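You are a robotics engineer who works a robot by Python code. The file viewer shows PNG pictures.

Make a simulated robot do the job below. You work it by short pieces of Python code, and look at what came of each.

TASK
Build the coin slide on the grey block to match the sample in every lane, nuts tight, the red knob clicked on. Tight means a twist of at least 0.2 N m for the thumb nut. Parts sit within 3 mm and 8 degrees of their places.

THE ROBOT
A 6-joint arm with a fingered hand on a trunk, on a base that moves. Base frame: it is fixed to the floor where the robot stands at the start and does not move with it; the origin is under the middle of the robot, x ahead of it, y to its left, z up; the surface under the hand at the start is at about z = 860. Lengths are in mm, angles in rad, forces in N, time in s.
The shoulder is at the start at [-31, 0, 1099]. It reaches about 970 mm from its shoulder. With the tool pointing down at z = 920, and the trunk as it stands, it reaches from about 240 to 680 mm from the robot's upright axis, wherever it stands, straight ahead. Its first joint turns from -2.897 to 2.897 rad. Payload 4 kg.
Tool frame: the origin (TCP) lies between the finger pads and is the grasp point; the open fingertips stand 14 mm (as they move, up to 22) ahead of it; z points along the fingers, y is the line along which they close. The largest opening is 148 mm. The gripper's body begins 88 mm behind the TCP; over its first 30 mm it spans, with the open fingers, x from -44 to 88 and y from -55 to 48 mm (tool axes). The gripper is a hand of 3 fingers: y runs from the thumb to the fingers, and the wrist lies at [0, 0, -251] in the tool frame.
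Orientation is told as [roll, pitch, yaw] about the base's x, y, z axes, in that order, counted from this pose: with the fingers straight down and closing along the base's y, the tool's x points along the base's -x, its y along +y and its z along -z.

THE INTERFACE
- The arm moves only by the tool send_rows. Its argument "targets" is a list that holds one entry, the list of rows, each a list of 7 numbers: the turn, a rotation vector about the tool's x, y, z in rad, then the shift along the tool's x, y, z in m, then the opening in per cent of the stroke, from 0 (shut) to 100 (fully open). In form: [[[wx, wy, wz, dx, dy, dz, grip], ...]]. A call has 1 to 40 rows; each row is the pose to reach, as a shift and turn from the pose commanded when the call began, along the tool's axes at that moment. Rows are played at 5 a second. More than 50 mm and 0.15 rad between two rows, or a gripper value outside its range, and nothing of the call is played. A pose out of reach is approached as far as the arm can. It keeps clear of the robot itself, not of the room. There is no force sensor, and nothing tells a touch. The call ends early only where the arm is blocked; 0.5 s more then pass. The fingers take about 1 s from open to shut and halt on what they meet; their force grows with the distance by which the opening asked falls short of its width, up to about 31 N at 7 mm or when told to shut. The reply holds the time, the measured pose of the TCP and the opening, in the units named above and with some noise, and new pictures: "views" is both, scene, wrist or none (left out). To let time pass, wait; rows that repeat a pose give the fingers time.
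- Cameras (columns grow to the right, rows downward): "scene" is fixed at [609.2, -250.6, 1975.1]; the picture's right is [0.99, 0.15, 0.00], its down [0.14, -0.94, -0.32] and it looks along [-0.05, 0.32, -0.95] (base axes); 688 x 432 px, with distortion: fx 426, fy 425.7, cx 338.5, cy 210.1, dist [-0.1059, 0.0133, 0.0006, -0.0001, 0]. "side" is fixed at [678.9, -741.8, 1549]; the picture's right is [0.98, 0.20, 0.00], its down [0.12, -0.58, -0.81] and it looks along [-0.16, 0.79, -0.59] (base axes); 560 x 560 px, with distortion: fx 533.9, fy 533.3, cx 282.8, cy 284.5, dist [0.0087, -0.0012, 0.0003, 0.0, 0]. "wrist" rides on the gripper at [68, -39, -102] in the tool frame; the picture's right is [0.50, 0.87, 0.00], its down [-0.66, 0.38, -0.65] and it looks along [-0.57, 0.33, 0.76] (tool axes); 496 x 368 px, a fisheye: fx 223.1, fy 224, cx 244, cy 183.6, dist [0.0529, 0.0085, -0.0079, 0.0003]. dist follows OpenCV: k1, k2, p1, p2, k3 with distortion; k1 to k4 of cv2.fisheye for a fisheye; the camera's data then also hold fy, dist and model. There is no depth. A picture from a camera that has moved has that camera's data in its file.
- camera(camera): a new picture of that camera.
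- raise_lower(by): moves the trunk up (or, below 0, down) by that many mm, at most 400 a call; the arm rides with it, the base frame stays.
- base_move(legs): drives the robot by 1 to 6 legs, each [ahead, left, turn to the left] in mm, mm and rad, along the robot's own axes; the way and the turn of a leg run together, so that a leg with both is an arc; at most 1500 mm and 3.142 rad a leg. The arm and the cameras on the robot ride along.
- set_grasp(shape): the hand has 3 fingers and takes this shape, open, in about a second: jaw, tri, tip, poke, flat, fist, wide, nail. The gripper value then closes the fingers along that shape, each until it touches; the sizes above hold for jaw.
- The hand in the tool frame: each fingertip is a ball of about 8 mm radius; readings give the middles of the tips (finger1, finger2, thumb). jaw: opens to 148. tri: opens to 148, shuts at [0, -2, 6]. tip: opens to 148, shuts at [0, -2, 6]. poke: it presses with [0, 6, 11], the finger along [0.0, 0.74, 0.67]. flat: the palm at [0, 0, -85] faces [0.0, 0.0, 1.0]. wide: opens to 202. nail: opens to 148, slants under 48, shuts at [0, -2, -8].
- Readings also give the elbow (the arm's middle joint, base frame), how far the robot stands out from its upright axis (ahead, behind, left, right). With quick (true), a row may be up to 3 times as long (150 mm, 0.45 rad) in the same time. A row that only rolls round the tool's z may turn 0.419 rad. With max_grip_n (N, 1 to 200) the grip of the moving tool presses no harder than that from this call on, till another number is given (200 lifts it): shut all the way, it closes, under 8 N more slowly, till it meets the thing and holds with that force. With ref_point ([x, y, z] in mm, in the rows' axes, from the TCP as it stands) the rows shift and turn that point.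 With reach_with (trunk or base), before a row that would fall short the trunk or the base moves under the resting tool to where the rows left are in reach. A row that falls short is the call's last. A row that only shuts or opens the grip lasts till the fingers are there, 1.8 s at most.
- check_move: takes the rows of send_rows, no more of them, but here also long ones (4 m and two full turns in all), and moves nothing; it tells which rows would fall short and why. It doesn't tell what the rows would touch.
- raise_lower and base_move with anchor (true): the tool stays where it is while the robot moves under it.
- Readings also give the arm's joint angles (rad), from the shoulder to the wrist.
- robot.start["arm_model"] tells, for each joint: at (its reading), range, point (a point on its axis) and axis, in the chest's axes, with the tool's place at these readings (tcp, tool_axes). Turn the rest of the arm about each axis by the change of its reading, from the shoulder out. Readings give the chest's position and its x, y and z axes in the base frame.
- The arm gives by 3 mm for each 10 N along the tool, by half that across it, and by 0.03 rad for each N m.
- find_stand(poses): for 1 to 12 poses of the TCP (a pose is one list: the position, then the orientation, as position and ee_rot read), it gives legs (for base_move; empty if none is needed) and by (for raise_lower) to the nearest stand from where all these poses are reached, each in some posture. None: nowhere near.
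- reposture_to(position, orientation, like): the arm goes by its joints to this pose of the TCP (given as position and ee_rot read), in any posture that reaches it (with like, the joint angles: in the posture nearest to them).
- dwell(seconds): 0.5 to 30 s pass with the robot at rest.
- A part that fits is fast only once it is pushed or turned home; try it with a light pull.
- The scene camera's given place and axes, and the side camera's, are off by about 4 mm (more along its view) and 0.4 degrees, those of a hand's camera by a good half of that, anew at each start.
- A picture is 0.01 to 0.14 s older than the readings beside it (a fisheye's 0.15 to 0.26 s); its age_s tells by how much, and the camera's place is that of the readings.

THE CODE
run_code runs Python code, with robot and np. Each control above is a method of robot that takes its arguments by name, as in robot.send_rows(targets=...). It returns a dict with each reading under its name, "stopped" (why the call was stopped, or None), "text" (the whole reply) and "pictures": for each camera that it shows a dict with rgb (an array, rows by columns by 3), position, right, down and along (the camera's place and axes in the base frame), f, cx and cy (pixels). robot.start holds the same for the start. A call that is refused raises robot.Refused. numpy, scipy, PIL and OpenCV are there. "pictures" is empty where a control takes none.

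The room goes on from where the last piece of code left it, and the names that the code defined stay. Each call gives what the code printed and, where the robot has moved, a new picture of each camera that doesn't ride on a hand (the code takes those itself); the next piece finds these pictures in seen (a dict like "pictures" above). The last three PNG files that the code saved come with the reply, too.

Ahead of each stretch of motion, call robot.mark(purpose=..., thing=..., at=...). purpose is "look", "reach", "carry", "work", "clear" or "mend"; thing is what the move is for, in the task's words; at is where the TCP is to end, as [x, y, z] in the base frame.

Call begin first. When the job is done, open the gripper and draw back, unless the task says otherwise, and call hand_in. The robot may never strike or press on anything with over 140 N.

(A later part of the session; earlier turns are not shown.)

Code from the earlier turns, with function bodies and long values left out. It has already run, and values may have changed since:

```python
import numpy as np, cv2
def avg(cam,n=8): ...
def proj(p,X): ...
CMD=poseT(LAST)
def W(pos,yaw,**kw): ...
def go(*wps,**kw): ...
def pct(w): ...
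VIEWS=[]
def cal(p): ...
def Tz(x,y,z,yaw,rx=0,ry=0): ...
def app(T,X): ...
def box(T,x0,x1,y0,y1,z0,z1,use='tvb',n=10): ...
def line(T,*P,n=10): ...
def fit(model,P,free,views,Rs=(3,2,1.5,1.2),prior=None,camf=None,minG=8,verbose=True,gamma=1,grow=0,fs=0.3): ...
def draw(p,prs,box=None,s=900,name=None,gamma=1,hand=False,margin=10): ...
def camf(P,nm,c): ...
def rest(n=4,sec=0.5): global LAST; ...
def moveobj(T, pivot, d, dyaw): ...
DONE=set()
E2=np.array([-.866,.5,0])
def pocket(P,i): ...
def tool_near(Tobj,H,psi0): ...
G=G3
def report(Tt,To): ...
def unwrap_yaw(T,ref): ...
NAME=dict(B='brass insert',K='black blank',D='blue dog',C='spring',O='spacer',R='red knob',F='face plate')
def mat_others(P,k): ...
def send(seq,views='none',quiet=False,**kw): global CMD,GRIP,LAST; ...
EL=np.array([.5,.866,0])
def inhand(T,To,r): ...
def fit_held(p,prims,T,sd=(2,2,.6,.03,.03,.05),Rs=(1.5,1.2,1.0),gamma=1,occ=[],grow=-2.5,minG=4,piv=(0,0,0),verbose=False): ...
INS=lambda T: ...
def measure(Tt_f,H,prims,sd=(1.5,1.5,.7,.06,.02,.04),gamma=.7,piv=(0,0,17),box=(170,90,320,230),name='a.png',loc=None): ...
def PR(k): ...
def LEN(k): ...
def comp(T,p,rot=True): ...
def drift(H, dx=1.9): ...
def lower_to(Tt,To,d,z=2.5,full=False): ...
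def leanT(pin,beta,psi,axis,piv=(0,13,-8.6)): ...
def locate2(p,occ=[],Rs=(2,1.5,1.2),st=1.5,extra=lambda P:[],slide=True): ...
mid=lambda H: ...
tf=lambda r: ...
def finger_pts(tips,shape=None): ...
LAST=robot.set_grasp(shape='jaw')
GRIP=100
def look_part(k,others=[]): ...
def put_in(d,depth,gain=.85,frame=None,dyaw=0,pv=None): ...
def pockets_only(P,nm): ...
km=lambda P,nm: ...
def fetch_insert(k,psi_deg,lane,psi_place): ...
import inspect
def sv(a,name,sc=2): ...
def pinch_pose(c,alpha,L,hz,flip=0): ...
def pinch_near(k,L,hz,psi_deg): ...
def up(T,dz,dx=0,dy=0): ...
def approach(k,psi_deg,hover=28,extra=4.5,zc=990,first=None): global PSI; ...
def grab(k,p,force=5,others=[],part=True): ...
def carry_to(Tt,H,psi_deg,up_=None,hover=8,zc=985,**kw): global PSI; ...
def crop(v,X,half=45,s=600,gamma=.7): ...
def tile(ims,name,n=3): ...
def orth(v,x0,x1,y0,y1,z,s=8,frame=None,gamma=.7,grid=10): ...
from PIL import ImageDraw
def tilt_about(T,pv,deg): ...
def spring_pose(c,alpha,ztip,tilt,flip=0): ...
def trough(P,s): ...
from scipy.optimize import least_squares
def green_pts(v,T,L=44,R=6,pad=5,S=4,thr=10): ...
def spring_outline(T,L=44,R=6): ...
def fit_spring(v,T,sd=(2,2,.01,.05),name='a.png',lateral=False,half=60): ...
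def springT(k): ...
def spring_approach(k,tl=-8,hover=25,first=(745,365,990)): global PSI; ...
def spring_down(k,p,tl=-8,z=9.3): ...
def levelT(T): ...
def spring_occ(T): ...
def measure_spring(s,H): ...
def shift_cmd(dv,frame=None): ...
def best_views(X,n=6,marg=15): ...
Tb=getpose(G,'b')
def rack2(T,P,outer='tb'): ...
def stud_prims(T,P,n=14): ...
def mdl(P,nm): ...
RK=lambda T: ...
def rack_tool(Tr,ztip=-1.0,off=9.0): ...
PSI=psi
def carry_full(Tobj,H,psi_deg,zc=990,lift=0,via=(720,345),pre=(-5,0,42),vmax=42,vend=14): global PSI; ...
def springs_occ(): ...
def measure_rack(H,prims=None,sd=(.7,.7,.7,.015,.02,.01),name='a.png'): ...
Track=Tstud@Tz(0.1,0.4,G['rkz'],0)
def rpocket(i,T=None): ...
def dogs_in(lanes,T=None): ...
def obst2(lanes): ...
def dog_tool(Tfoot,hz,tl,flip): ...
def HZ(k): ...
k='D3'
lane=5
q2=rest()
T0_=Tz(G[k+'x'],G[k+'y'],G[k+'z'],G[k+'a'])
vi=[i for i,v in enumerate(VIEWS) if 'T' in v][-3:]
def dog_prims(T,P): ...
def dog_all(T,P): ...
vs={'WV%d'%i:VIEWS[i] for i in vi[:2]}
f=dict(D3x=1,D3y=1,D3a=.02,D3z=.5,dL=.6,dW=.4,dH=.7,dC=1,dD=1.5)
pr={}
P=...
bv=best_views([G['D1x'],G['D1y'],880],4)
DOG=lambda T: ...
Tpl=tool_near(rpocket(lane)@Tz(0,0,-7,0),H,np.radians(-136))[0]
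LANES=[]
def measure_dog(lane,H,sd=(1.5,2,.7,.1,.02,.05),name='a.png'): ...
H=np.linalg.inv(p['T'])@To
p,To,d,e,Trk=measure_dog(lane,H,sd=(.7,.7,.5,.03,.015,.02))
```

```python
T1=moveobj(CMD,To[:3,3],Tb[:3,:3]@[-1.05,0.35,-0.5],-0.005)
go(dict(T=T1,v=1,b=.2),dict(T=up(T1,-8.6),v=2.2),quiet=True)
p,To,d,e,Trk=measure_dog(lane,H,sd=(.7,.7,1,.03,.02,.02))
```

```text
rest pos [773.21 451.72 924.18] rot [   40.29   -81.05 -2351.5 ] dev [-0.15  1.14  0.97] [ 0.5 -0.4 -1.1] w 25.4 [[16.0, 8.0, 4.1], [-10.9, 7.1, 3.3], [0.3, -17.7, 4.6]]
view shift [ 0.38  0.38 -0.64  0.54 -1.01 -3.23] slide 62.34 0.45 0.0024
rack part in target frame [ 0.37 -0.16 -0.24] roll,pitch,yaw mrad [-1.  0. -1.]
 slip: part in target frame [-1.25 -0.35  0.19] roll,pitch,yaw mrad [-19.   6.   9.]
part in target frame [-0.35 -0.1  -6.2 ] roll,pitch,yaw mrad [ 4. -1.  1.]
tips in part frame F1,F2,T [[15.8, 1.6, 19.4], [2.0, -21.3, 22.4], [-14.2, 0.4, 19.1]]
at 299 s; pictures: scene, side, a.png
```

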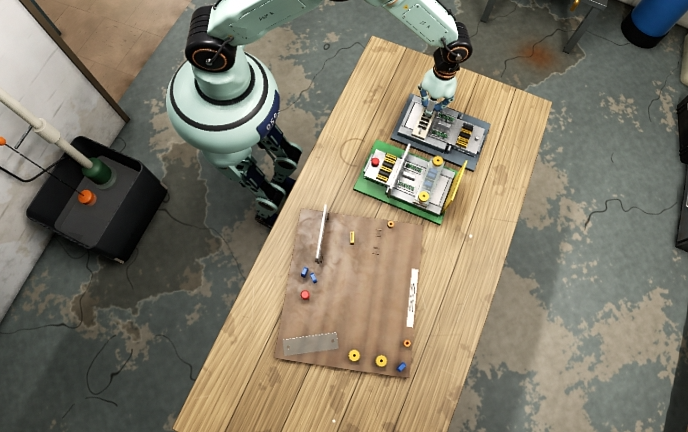

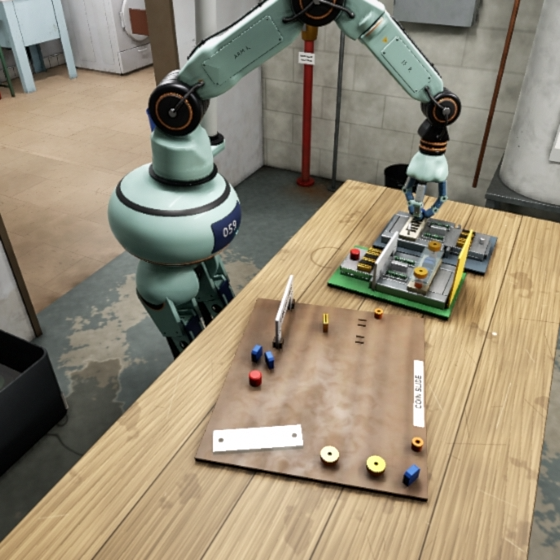

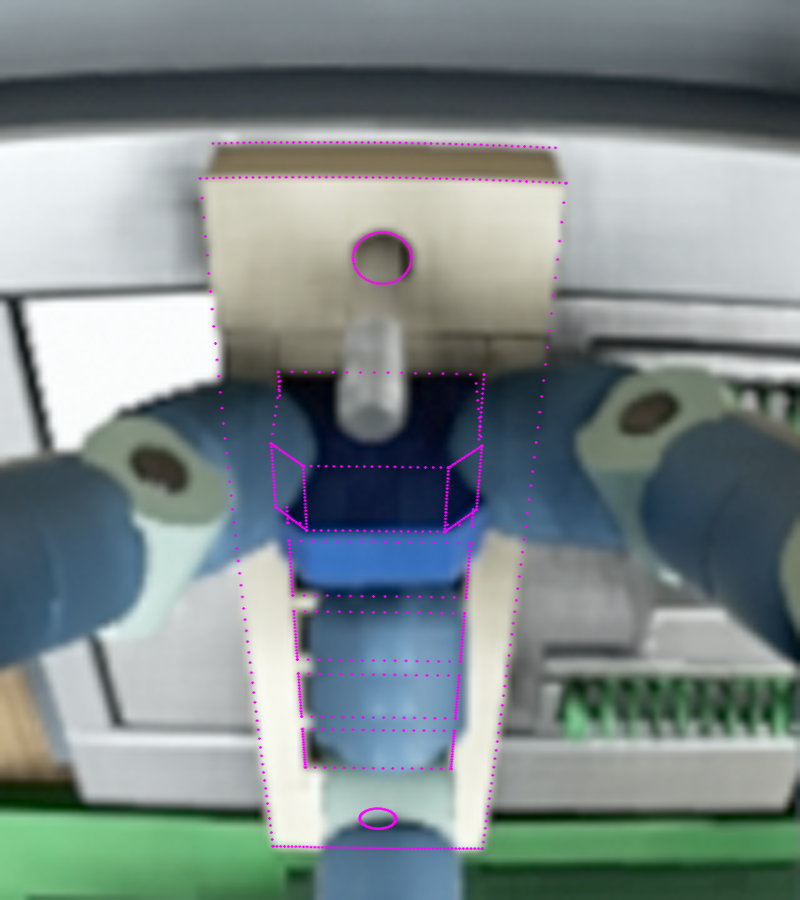

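```python
pT=p
tile([crop(pT,To[:3,3]+[0,0,20],40,800,.45)],'a.png')
s_=avg('scene',6); d_=avg('side',6)
tile([crop(camf(G,'D',d_),rpocket(5)[:3,3]+[0,0,15],22,600,.7),crop(camf(G,'S',s_),rpocket(5)[:3,3]+[0,0,15],18,600,.7)],'b.png')
print(app(np.linalg.inv(rpocket(5,Trk))@pT['T'],np.array(pT['r']['fingertips'])), app(np.linalg.inv(rpocket(5,Trk)),np.array([cal(pT)['position']])))
```

```text
[[ 15.48   1.44  13.23]
 [  1.62 -21.46  16.12]
 [-14.61   0.19  12.94]] [[  0.86  81.49 115.62]]
at 299 s; pictures: a.png, b.png
```

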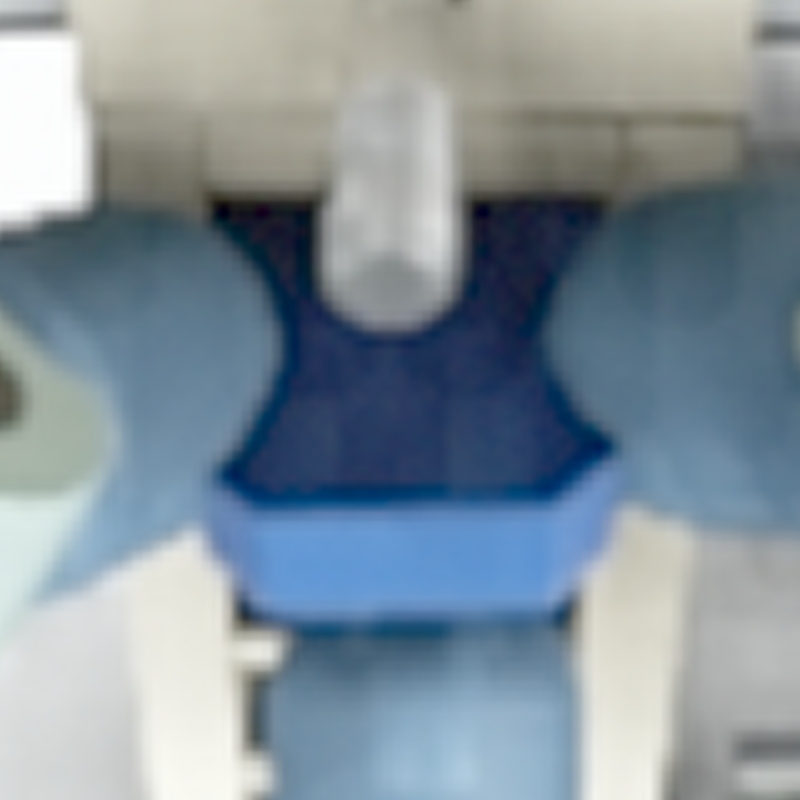

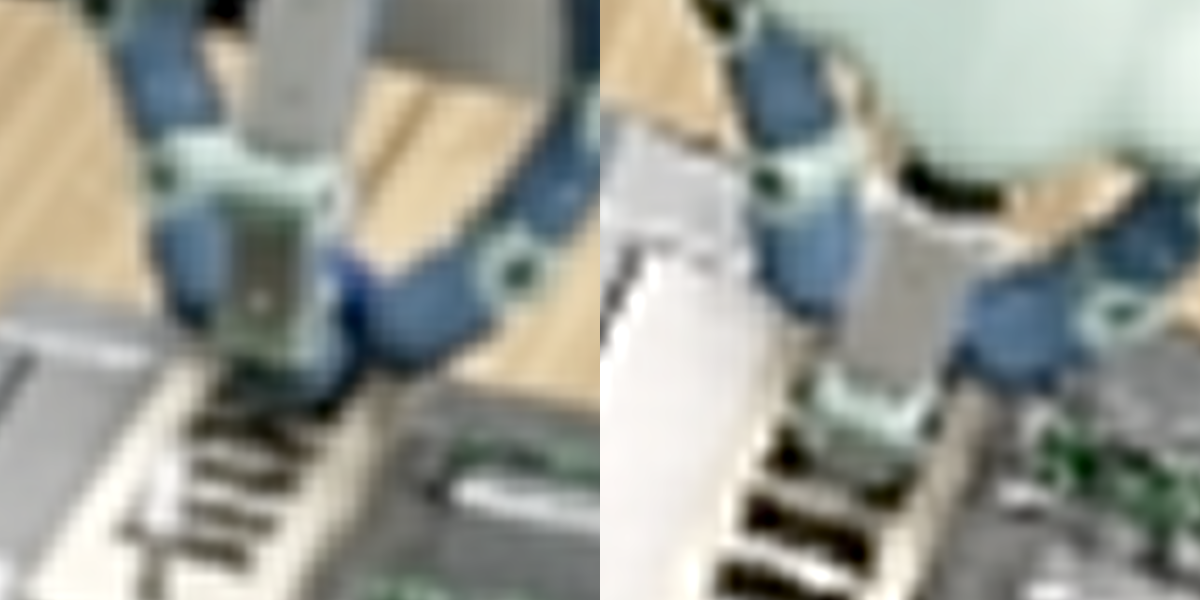

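```python
c=cal(pT); cx,cy=proj(c,(To[:3,3]+[0,0,20])[None])[0]
pix=np.array([[255,503],[553,497],[258,620],[555,615],[213,468],[618,448]])/10-40+[cx,cy]
l=G['dL']/2; w=G['dW']/2; h=24; cc=4
X=np.array([[-l+cc,w,h],[l-cc,w,h],[-l+cc,-w,h],[l-cc,-w,h],[-l,w,h-4],[l,w,h-4]])
Tp=rpocket(5,Trk)
for r0 in(0.1,0.3,0.5):
    f=lambda x:np.r_[((proj(c,app(Tp@Tz(x[0],x[1],x[2],x[5],x[3],x[4]),X))-pix)*np.array([1,1,1,1,.5,.5])[:,None]).ravel()/.4,x[4]/.03,x[5]/.05]
    r=least_squares(f,[0,0,0,r0,0,0]); print(r.x.round(3),np.abs(r.fun).max().round(2),np.sqrt(np.diag(np.linalg.inv(r.jac.T@r.jac))).round(2))
for r0 in(0,.1,.2,.3,.4,.5,.6):
    f=lambda x:np.r_[((proj(c,app(Tp@Tz(x[0],x[1],x[2],x[4],r0,x[3]),X))-pix)*np.array([1,1,1,1,.5,.5])[:,None]).ravel()/.4,x[3]/.03,x[4]/.05]
    r=least_squares(f,[0,0,0,0,0]); T_=Tz(r.x[0],r.x[1],r.x[2],r.x[4],r0,r.x[3])
    print(r0,r.x.round(2),round(r.cost,1),'foot corners',app(T_,np.array([[0,w,0],[0,-w,0]]))[:,1:].round(1).tolist(),'near foot px',((proj(c,app(Tp@T_,np.array([[0,w,0.]])))[0]-[cx,cy]+40)*10).round(), 'F2,F1 in dog',app(np.linalg.inv(Tp@T_)@pT['T'],np.array(pT['r']['fingertips']))[[1,0],1:].round(1).tolist())
```

```text
[-0.19 -0.99  0.92  0.07  0.01  0.03] 3.23 [0.47 1.45 1.1  0.03 0.02 0.02]
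[-0.19 -0.99  0.92  0.07  0.01  0.03] 3.23 [0.47 1.45 1.1  0.03 0.02 0.02]
[-0.19 -0.99  0.92  0.07  0.01  0.03] 3.23 [0.47 1.45 1.1  0.03 0.02 0.02]
0 [-0.13 -3.27  0.19  0.01  0.03] 13.8 foot corners [[1.5, 0.2], [-8.0, 0.2]] near foot px [405. 243.] F2,F1 in dog [[-18.2, 15.9], [4.3, 13.2]]
0.1 [-0.22  0.02  1.28  0.01  0.03] 12.3 foot corners [[4.8, 1.8], [-4.7, 0.8]] near foot px [404. 214.] F2,F1 in dog [[-19.9, 16.9], [2.2, 12.0]]
0.2 [-0.29  3.22  2.51  0.02  0.02] 20.5 foot corners [[7.9, 3.5], [-1.5, 1.6]] near foot px [403. 186.] F2,F1 in dog [[-21.5, 18.3], [0.1, 11.2]]
0.3 [-0.36  6.23  3.79  0.02  0.02] 41.3 foot corners [[10.8, 5.2], [1.7, 2.4]] near foot px [401. 161.] F2,F1 in dog [[-22.8, 20.0], [-2.1, 10.8]]
0.4 [-0.42  8.95  5.06  0.02  0.02] 77.9 foot corners [[13.3, 6.9], [4.6, 3.2]] near foot px [401. 139.] F2,F1 in dog [[-23.7, 22.1], [-4.0, 10.9]]
0.5 [-0.47 11.31  6.23  0.02  0.02] 132.9 foot corners [[15.5, 8.5], [7.1, 3.9]] near foot px [400. 122.] F2,F1 in dog [[-24.0, 24.4], [-5.5, 11.3]]
0.6 [-0.52 13.21  7.23  0.02  0.02] 208.2 foot corners [[17.2, 9.9], [9.3, 4.5]] near foot px [399. 110.] F2,F1 in dog [[-23.6, 27.0], [-6.4, 12.1]]
at 299 s; pictures: none, as the robot has not moved
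```

```python
def wire(im,c,T,ctr,half,s,col=(255,0,255)):
    l=G['dL']/2; w=G['dW']/2; h=24; cc=4; dr=ImageDraw.Draw(im)
    prof=[(-l,0),(l,0),(l,h-4),(l-cc,h),(-l+cc,h),(-l,h-4)]
    f=lambda X:tuple(((proj(c,app(T,np.array([X],float)))[0]-ctr+half)*s/2/half).tolist())
    for i in range(6):
        a,b=prof[i],prof[(i+1)%6]
        for y in(w,-w): dr.line([f((a[0],y,a[1])),f((b[0],y,b[1]))],fill=col)
        dr.line([f((a[0],w,a[1])),f((a[0],-w,a[1]))],fill=col)
    return im
X0=To[:3,3]+[0,0,20]; ctr=proj(c,X0[None])[0]; cD=camf(G,'D',d_); X1=rpocket(5)[:3,3]+[0,0,15]; ctrD=proj(cD,X1[None])[0]
hyp=[Tz(-.2,-3.3,.2,.03,0,.01),Tz(-.2,-1,.9,.03,.07,.01),Tz(-.2,1,-2,.03,.3,.01),Tz(-.2,0,-5,.03,.45,.01)]
tile([wire(crop(pT,X0,34,400,.5),c,Tp@T_,ctr,34,400) for T_ in hyp]+[wire(crop(cD,X1,14,400,.7),cD,Tp@T_,ctrD,14,400) for T_ in hyp],'a.png',4)
vprev=[v for v in VIEWS if 'T' in v][-2]
tile([crop(vprev,app(vprev['T']@np.linalg.inv(pT['T']),X0[None])[0],34,700,.5),crop(pT,X0,34,700,.5)],'b.png')
```

```text
at 299 s; pictures: a.png, b.png
```

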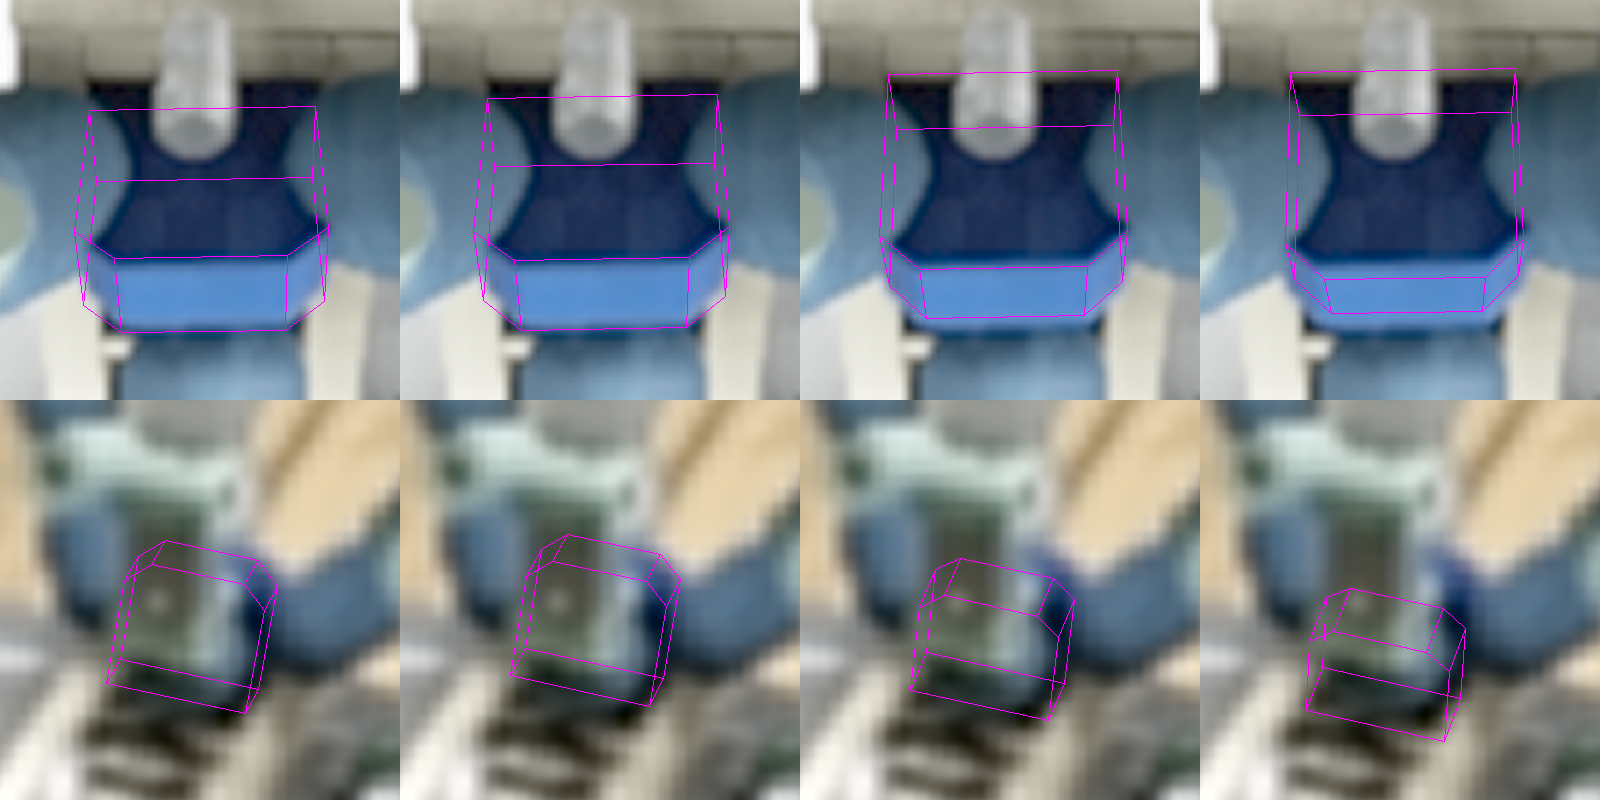

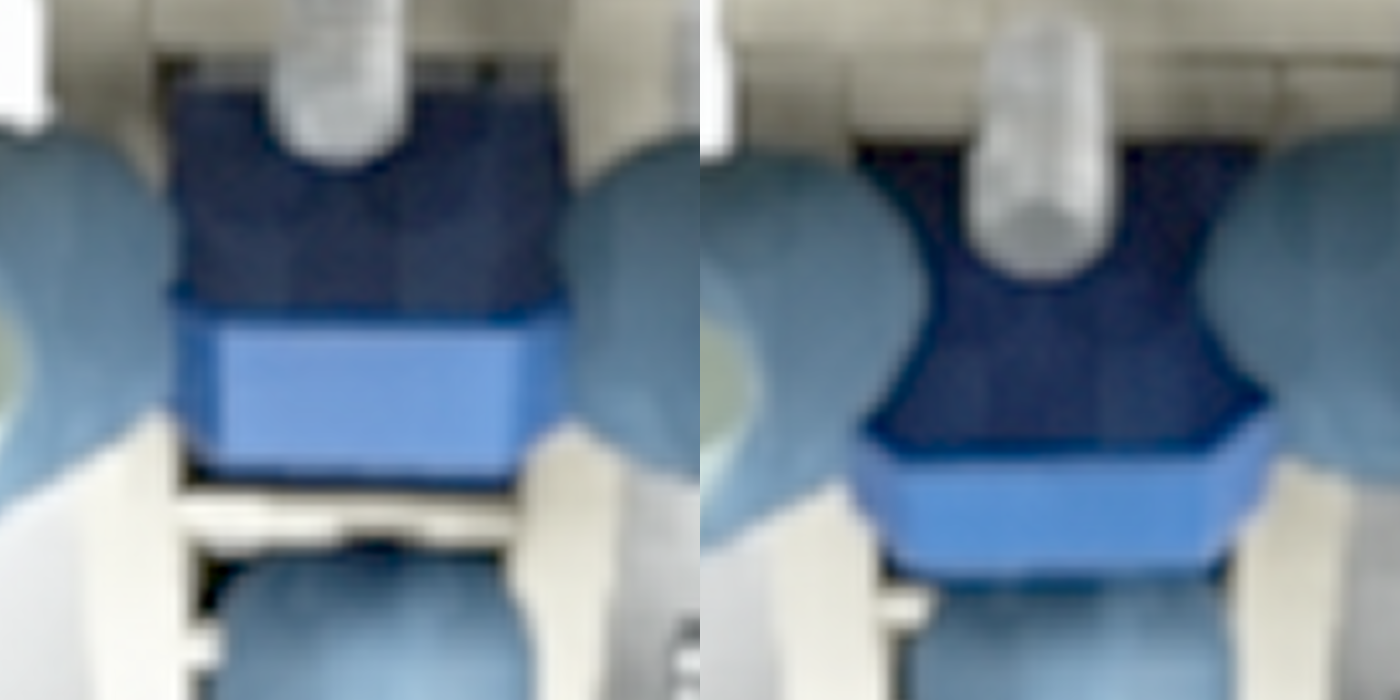

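```python
robot.mark(purpose='mend',thing='blue dog',at=up(CMD,7)[:3,3].tolist())
go(dict(T=up(CMD,7.5),v=2.5),quiet=True)
Hg=np.linalg.inv(pT['T'])@Tp@Tz(-.2,1.0,-0.5,.02,.18,0)
p,To,d,e,Trk=measure_dog(lane,Hg,sd=(1,1.5,1.2,.08,.02,.04))
tile([crop(p,To[:3,3]+[0,0,16],34,800,.5)],'b.png')
```

```text
rest pos [773.38 451.73 930.41] rot [   40.2    -82.73 -2352.39] dev [ 0.01  1.14 -0.3 ] [-0.6  0.9 -2. ] w 21.7 [[14.9, 8.9, 4.0], [-9.9, 6.0, 2.8], [0.3, -18.6, 4.7]]
view shift [-0.1   0.23 -0.78  1.7  -0.95 -2.33] slide 62.25 0.36 0.003
rack part in target frame [ 0.5  -0.1  -0.11] roll,pitch,yaw mrad [-0.  0. -3.]
 slip: part in target frame [0.08 0.75 0.25] roll,pitch,yaw mrad [ 42.   9. -21.]
part in target frame [-0.62  1.4   5.83] roll,pitch,yaw mrad [221.  14.   3.]
tips in part frame F1,F2,T [[15.7, 1.4, 13.8], [1.0, -17.5, 21.0], [-15.4, 1.8, 12.6]]
at 301 s; pictures: scene, side, a.png, b.png
```

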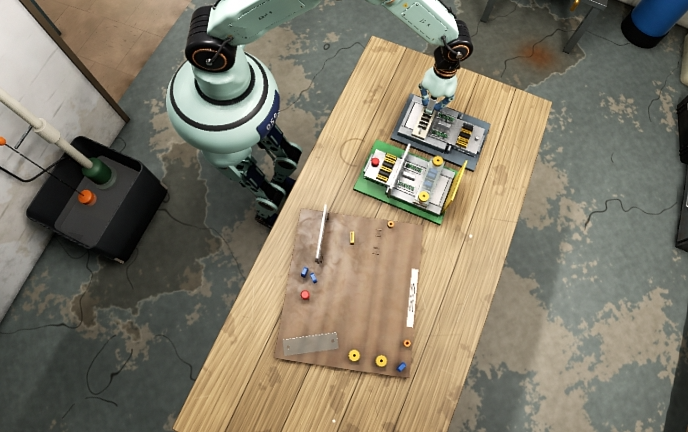

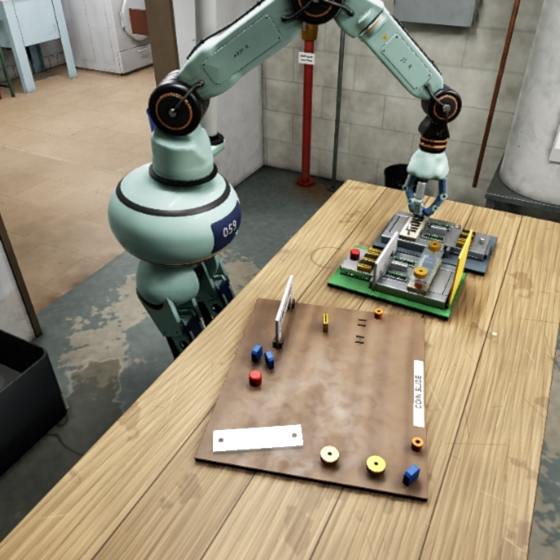

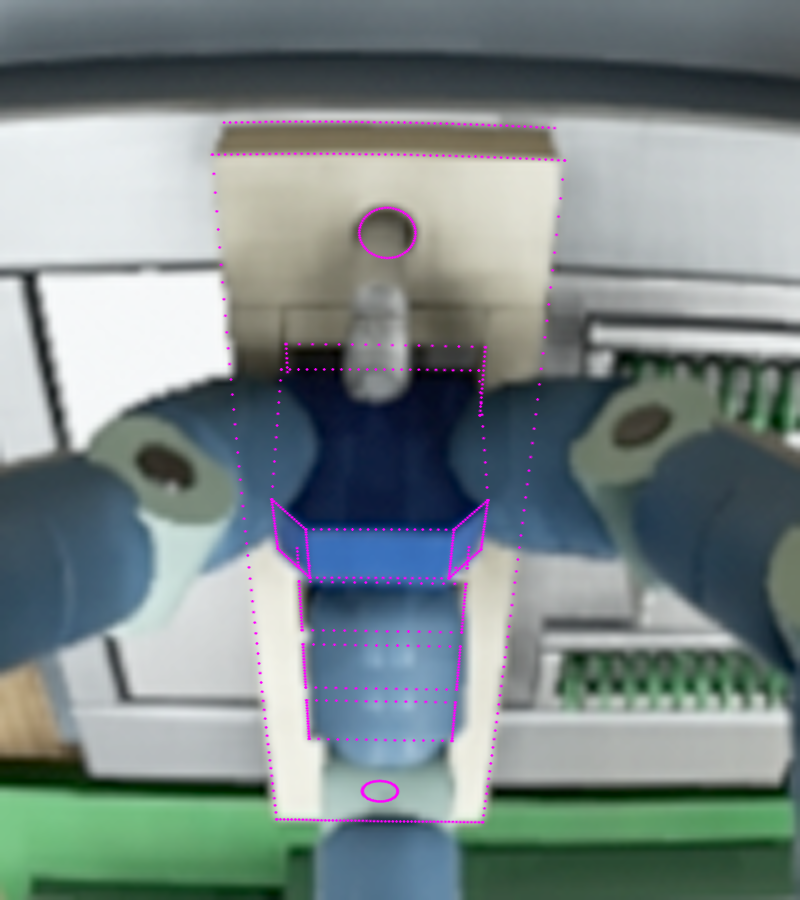

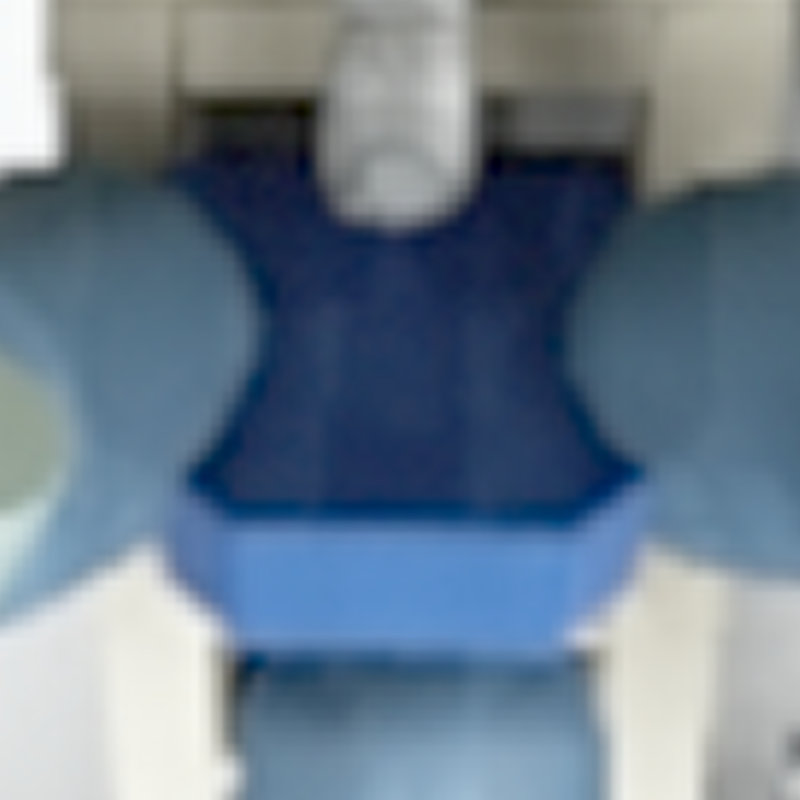

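```python
H=np.linalg.inv(p['T'])@To
T1=shift_cmd([0.7,-0.5,-(5.45-1.6)-1.2])
go(dict(T=T1,v=1.6),quiet=True)
p,To,d,e,Trk=measure_dog(lane,H,sd=(.5,.5,.5,.03,.015,.02))
tile([crop(p,To[:3,3]+[0,0,16],34,800,.5)],'b.png')
```

```text
rest pos [774.05 450.65 926.82] rot [   40.76   -82.76 -2353.63] dev [0.14 0.73 1.16] [-1.   0.5 -3.2] w 18.0 [[14.1, 9.3, 6.2], [-9.0, 3.6, 2.7], [-0.3, -16.7, 5.5]]
view shift [-0.41  0.2  -1.15  0.62  0.35 -1.09] slide 62.32 0.4 0.0025
rack part in target frame [ 0.54 -0.04  0.04] roll,pitch,yaw mrad [-0.  0. -1.]
 slip: part in target frame [ 0.33  0.1  -0.12] roll,pitch,yaw mrad [ 3.  3. -4.]
part in target frame [0.37 0.46 1.6 ] roll,pitch,yaw mrad [223.  19.  -2.]
tips in part frame F1,F2,T [[15.3, -0.1, 12.1], [-0.9, -15.7, 20.6], [-14.4, 0.0, 12.4]]
at 302 s; pictures: scene, side, a.png, b.png
```

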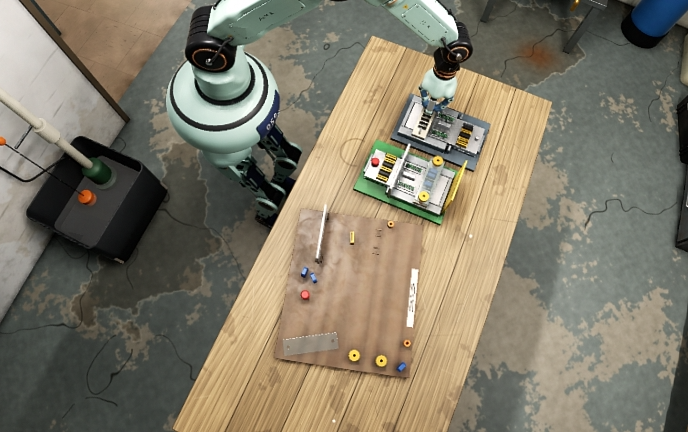

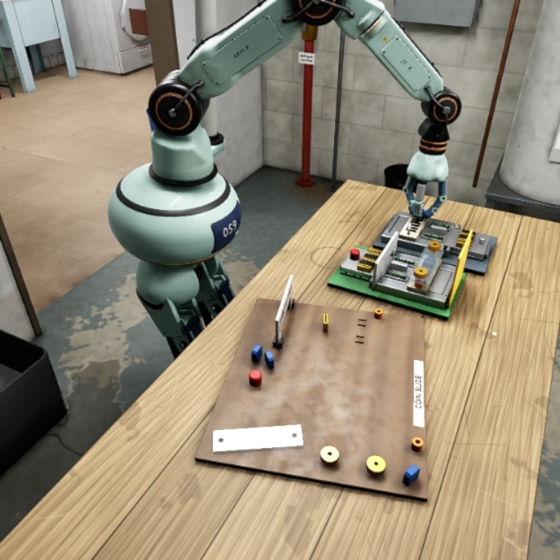

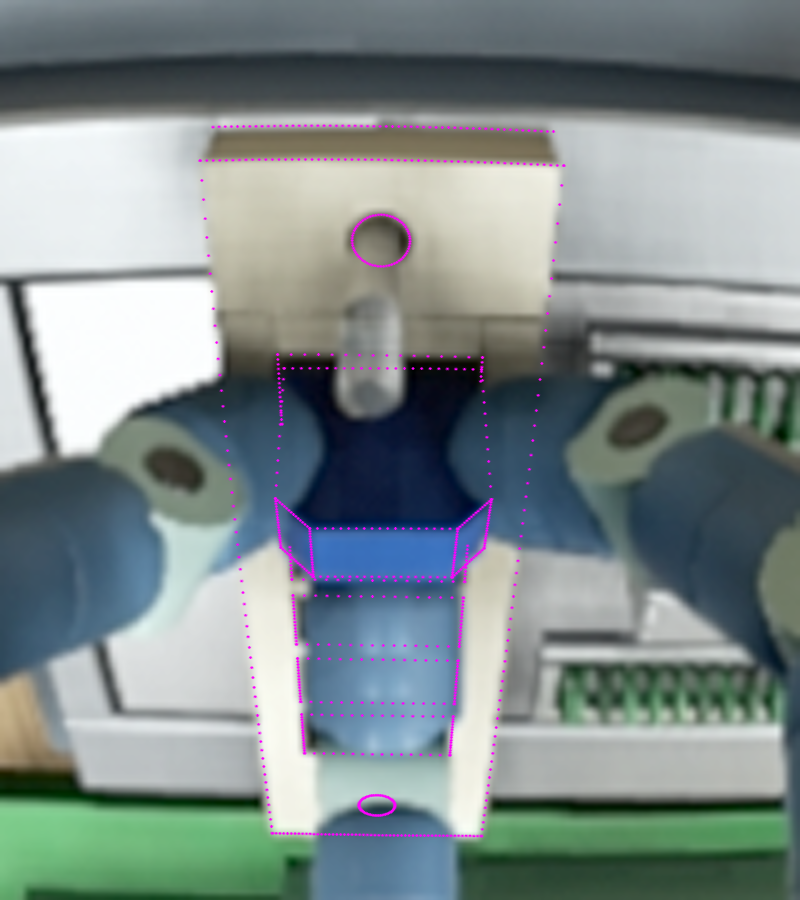

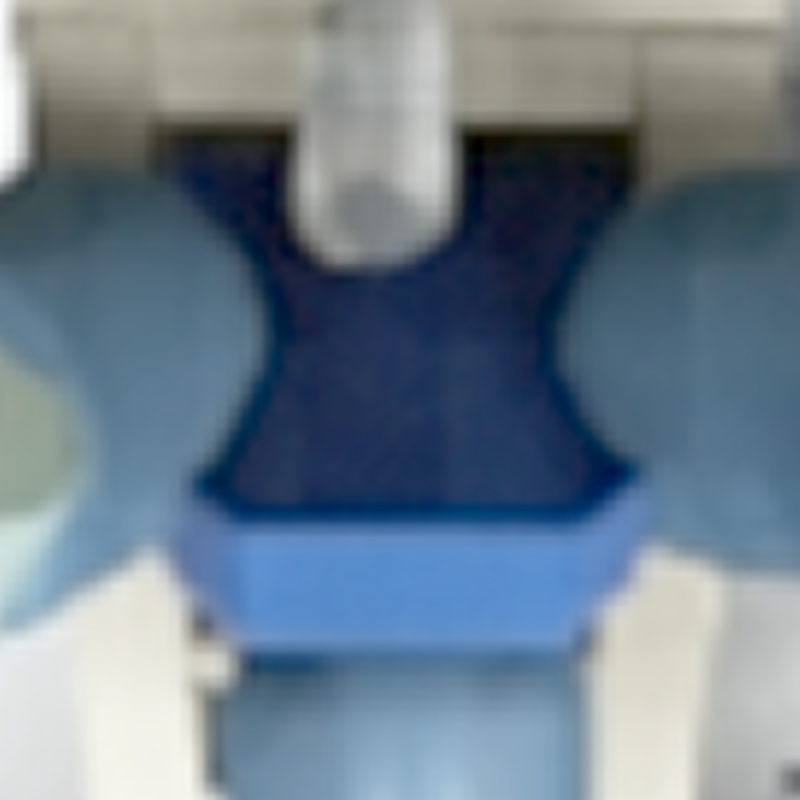

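```python
H=np.linalg.inv(p['T'])@To
Ta=shift_cmd([-0.35,-0.3,-1.0]); Tb2=shift_cmd([-0.35,-1.0,-2.5]); Tc=shift_cmd([-0.3,-0.7,-5.0])
send([(Ta,GRIP),(Tb2,GRIP),(shift_cmd([-0.3,-0.9,-3.8]),GRIP),(Tc,GRIP)],quiet=True)
p,To,d,e,Trk=measure_dog(lane,H,sd=(.5,1,1,.05,.015,.02))
tile([crop(p,To[:3,3]+[0,0,16],34,800,.5)],'b.png')
```

```text
rest pos [774.09 449.85 922.14] rot [   40.69   -81.7  -2353.31] dev [0.66 0.53 1.49] [-0.2 -0.2 -2.9] w 18.0 [[14.1, 9.3, 6.2], [-9.0, 3.6, 2.7], [-0.3, -16.7, 5.5]]
view shift [-0.19  1.89 -1.07  1.79 -0.53 -1.62] slide 62.24 1.63 0.0031
rack part in target frame [ 0.26 -0.15 -0.24] roll,pitch,yaw mrad [-0.  0. -2.]
 slip: part in target frame [-0.04 -2.11  0.03] roll,pitch,yaw mrad [-66.   8.  -1.]
part in target frame [ 0.61 -0.52 -3.14] roll,pitch,yaw mrad [159.  26.  -1.]
tips in part frame F1,F2,T [[15.2, 1.2, 12.4], [-1.1, -14.9, 19.7], [-14.5, 1.3, 12.4]]
at 304 s; pictures: scene, side, a.png, b.png
```

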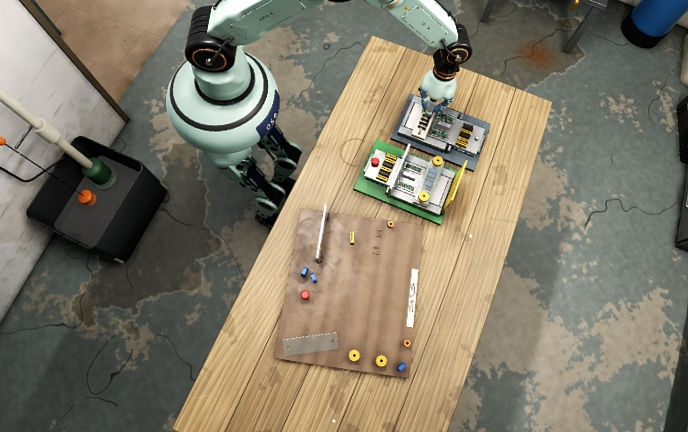

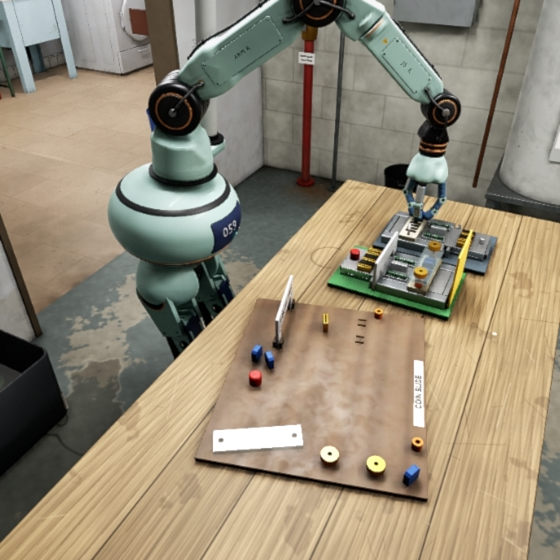

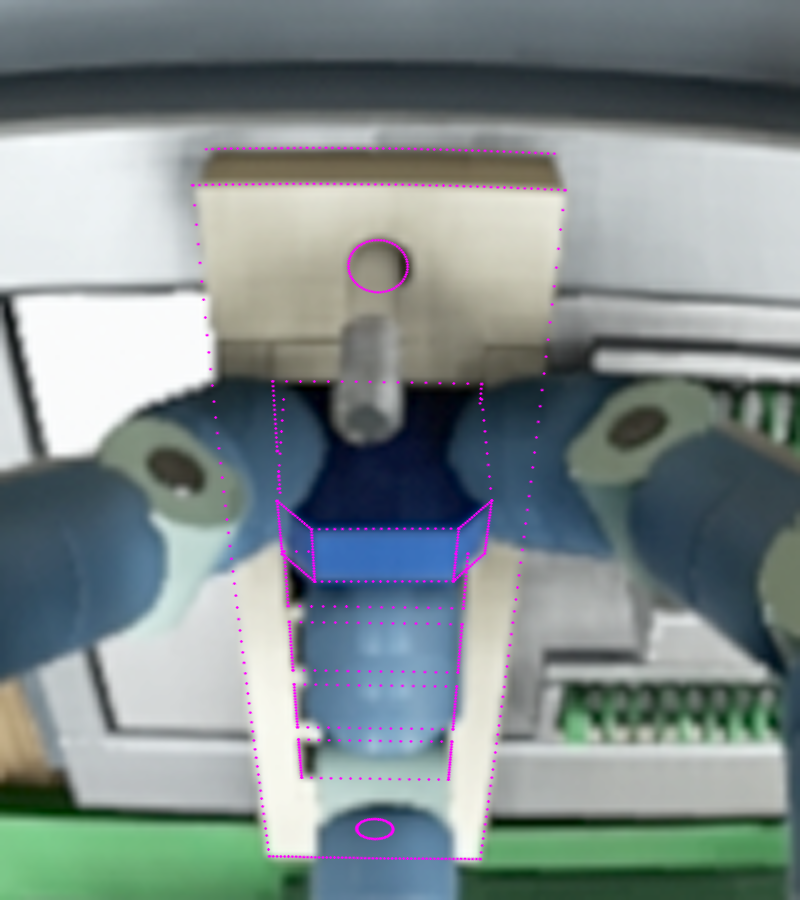

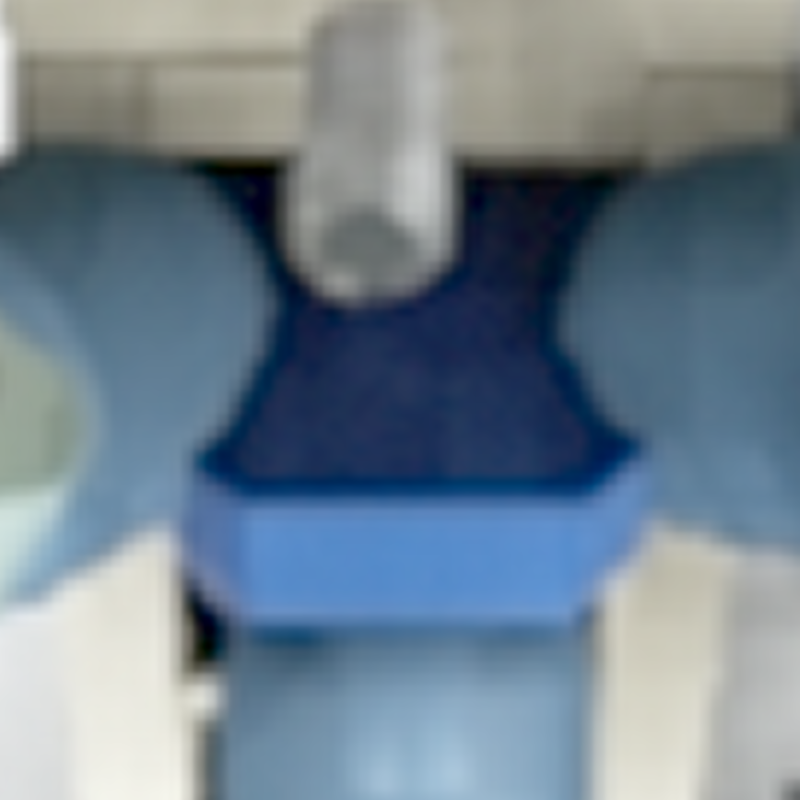

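```python
robot.mark(purpose='clear',thing='blue dog',at=(CMD[:3,3]+[0,0,48]).tolist())
send([(CMD.copy(),pct(26)),(CMD.copy(),pct(36))],quiet=True)
y0=unwrap_yaw(CMD,PSI); T1=CMD.copy(); go(dict(T=up(T1,22),v=12,b=6),W(T1[:3,3]+[0,-3,48],y0,v=20),quiet=True)
p=rest(); T0_=rpocket(lane,Trk)@Tz(0,0,-G['rkz'],0)
def check_dog(lane,p):
    oc=[dict(q,use='') for q in dogs_in(LANES+[lane]) if q['k']=='box']
    p,u=locate2(p,oc+springs_occ(),extra=lambda P:RK(Track)); Trk=fit_held(p,RK,Track,sd=(1,1,.7,.002,.002,.004),occ=oc,grow=0)
    T0_=rpocket(lane,Trk)@Tz(0,0,-G['rkz'],0); To=fit_held(p,DOG,T0_,sd=(.5,.5,2,.03,.02,.02),gamma=.6,grow=0,minG=3,occ=RK(Trk)[:1]); report(T0_,To)
    draw(cal(p),DOG(To)[1:]+RK(Trk),(165,40,325,220),900,'a.png',gamma=.7); return p
p=check_dog(lane,p)
```

```text
rest pos [773.42 445.75 965.97] rot [   -0.36    -3.34 -2351.3 ] dev [-0.01 -0.57 -2.69] [-2.1  2.6 -0.9] w 36.1 [[23.8, 12.7, 6.2], [-22.7, 13.6, 5.9], [-0.2, -25.0, 6.5]]
view shift [ 0.56  2.16 -0.14  0.17 -2.13 -1.2 ] slide 62.47 1.61 0.003
part in target frame [ 0.09 -0.05  1.21] roll,pitch,yaw mrad [-7. 12.  3.]
at 308 s; pictures: scene, side, a.png
```

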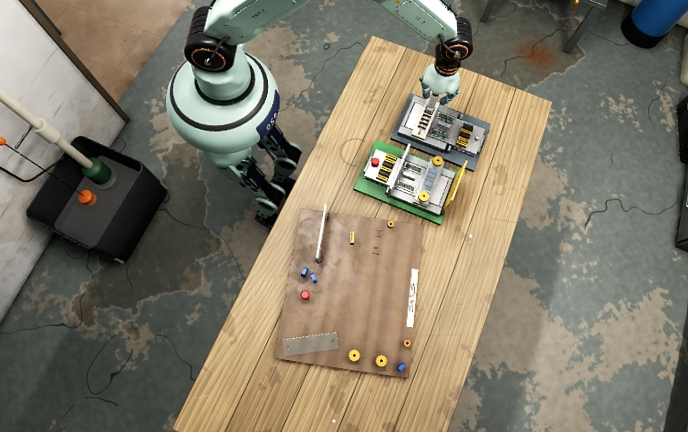

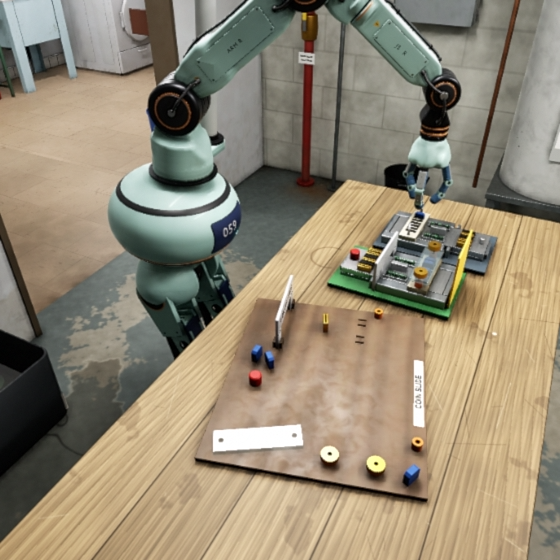

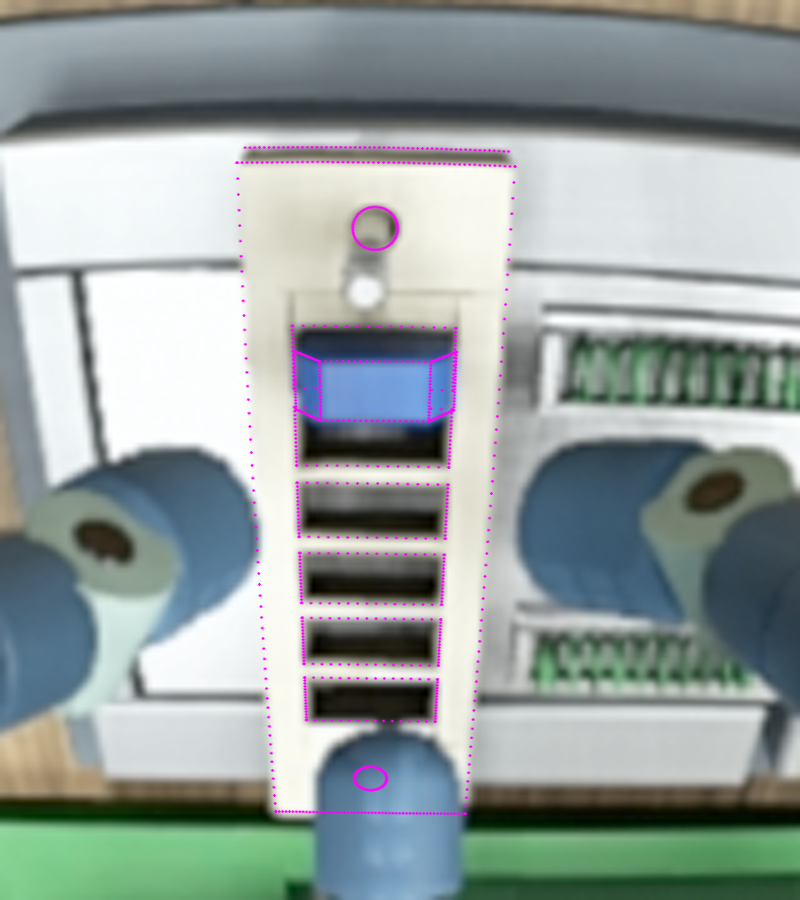

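```python
LANES=[5]
def grab(k,p,force=5,others=[],part=True):
    Tg,psi,rc=pinch_near(k,LEN(k),HZ(k),np.degrees(PSI))
    T1=comp(Tg,p); T1[2,3]=Tg[2,3]-0.4*(p['T'][2,3]-p['cmd'][2,3])-0.2; T0_=T1.copy(); T0_[2,3]+=14
    go(dict(T=T0_,v=10,b=4),dict(T=T1,v=7),quiet=True)
    q=rest(); T0_=Tz(G[k+'x'],G[k+'y'],G[k+'z'],G[k+'a'])
    To=fit_held(q,PR(k),T0_,sd=(1.5,1.5,.6,.001,.001,.02),gamma=.6,occ=others,grow=-1,minG=3)
    err=(Tg[:3,3]-T0_[:3,3])-(q['T'][:3,3]-To[:3,3]); print('grasp error',err)
    Hh=np.linalg.inv(q['T'])@To; seq=[]
    if abs(err@(Tg[:3,:3]@E2))>1.0 or abs(err[2])>1.2 or np.linalg.norm(err)>1.8:
        T1=CMD.copy(); T1[:3,3]+=err*.8; seq=[(T1,GRIP)]*2; Tq=q['T'].copy(); Tq[:3,3]+=err*.8; Hh=np.linalg.inv(Tq)@To
    send(seq+[(T1,pct(2*rc-16-13) if part else 0)],max_grip_n=force)
    tp=inhand(np.eye(4),Hh,LAST)
    assert abs(tp[0,1]+tp[2,1])/2<4 and abs(abs(tp[0,0]-tp[2,0])-LEN(k)-13)<5
    Hh[:3,3]+=EL*(((np.array(LAST['fingertips'][0])+LAST['fingertips'][2])/2-Hh[:3,3])@EL)
    return drift(Hh,2.2)
def PR(k): return DOG if k[0]=='D' else INS
k='B3'; lane=5
Wp=approach(k,-21.7,first=(735,350,995))
```

```text
B3 psi -21.7 clear [(42.0, 'F', 'F1', 18, 31.1), (43.4, 'O2', 'F2', 8, 31.1), (94.1, 'D2', 'T', 18, 31.1)]
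rest pos [616.12  49.28 919.29] rot [  -0.05    0.32 -380.6 ] dev [ 0.46  0.97 -0.63] [ 0.1  0.3 -2.1] w 46.3 [[28.0, 15.8, 6.0], [-26.8, 15.8, 6.2], [1.2, -31.7, 5.6]]
part in target frame [-1.69 -1.06 -0.34] roll,pitch,yaw mrad [-0. -0.  3.]
at 312 s; pictures: scene, side, a.png
```

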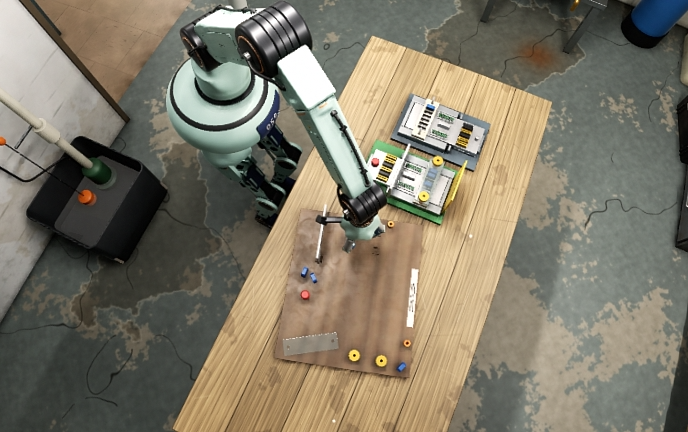

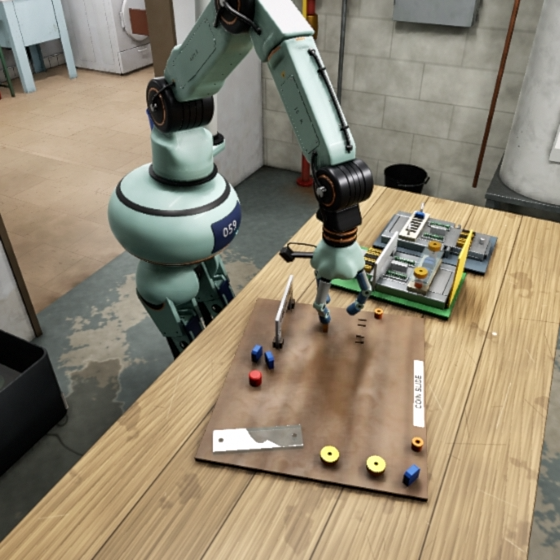

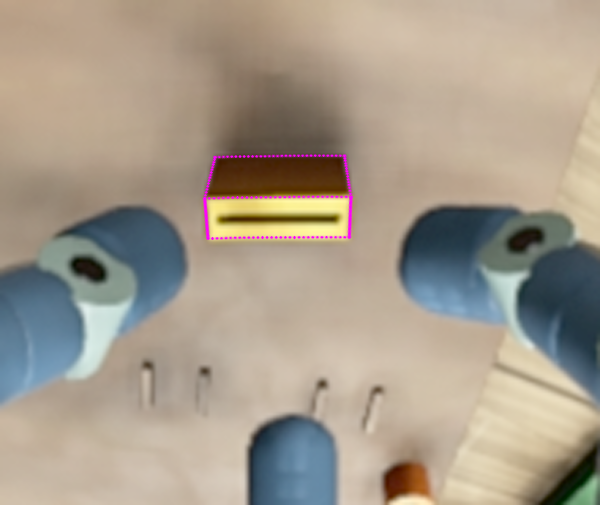

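```python
H=grab(k,Wp,others=mat_others(G,k))
G.update(s2x=62.9,s2y=.45,s2a=.003)
robot.mark(purpose='carry',thing=NAME['B'],at=(tool_near(pocket(G,lane)@Tz(0,0,-5,0),H,np.radians(44))[0][:3,3]).tolist())
carry_full(pocket(G,lane)@Tz(0,0,16,0),H,44,lift=36,via=(745,355),pre=(-6,-3,48)); DONE.add(k)
def occ_all(): return springs_occ()+[dict(q,use='') for q in dogs_in(LANES) if q['k']=='box']
loc3=lambda p0,oc:locate2(p0,oc+occ_all(),extra=lambda P:RK(Track))
p,To,d,e=measure(lambda:pocket(G,lane),H,INS,sd=(1.5,2,.7,.13,.02,.05),piv=(0,0,16),name='b.png',loc=loc3); inhand(p['T'],To,p['r'])
sv(p['rgb'],'a.png',2)
```

```text
rest pos [616.3   45.74 890.9 ] rot [   0.56    2.4  -370.71] dev [-0.18 -0.11 -1.07] [1.5 2.3 3. ] w 46.3 [[28.0, 15.8, 6.0], [-26.8, 15.8, 6.2], [1.2, -31.7, 5.6]]
grasp error [0.47 0.88 0.22]
t 315.1 pos [616.5, 46.3, 891.0] dev [ 0.02  0.45 -0.98] w 36.3 tips [[23.5, 13.4, 6.0], [-18.8, 10.9, 5.5], [-1.0, -26.3, 4.6]]
tips in part frame F1,F2,T [[22.5, 0.4, 16.3], [-0.6, -35.1, 16.7], [-24.1, -1.2, 17.7]]
rest pos [898.04 439.8  932.54] rot [ -0.57   0.45 783.54] dev [0.91 1.53 0.56] [ 0.6 -2.2  0.2] w 31.8 [[22.0, 11.8, 5.2], [-13.6, 7.9, 3.3], [0.2, -22.8, 6.5]]
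view shift [ 0.82 -0.02 -0.54 -0.78  0.53 -1.66] slide 61.99 1.08 0.0025
 slip: part in target frame [ 0.8   0.69 -0.6 ] roll,pitch,yaw mrad [-4.  1. 22.]
part in target frame [ 1.38  0.63 15.41] roll,pitch,yaw mrad [ 5. -2. 21.]
tips in part frame F1,F2,T [[20.4, 0.9, 17.8], [-1.3, -27.7, 19.4], [-20.5, -0.0, 16.4]]
at 321 s; pictures: scene, side, b.png, a.png
```

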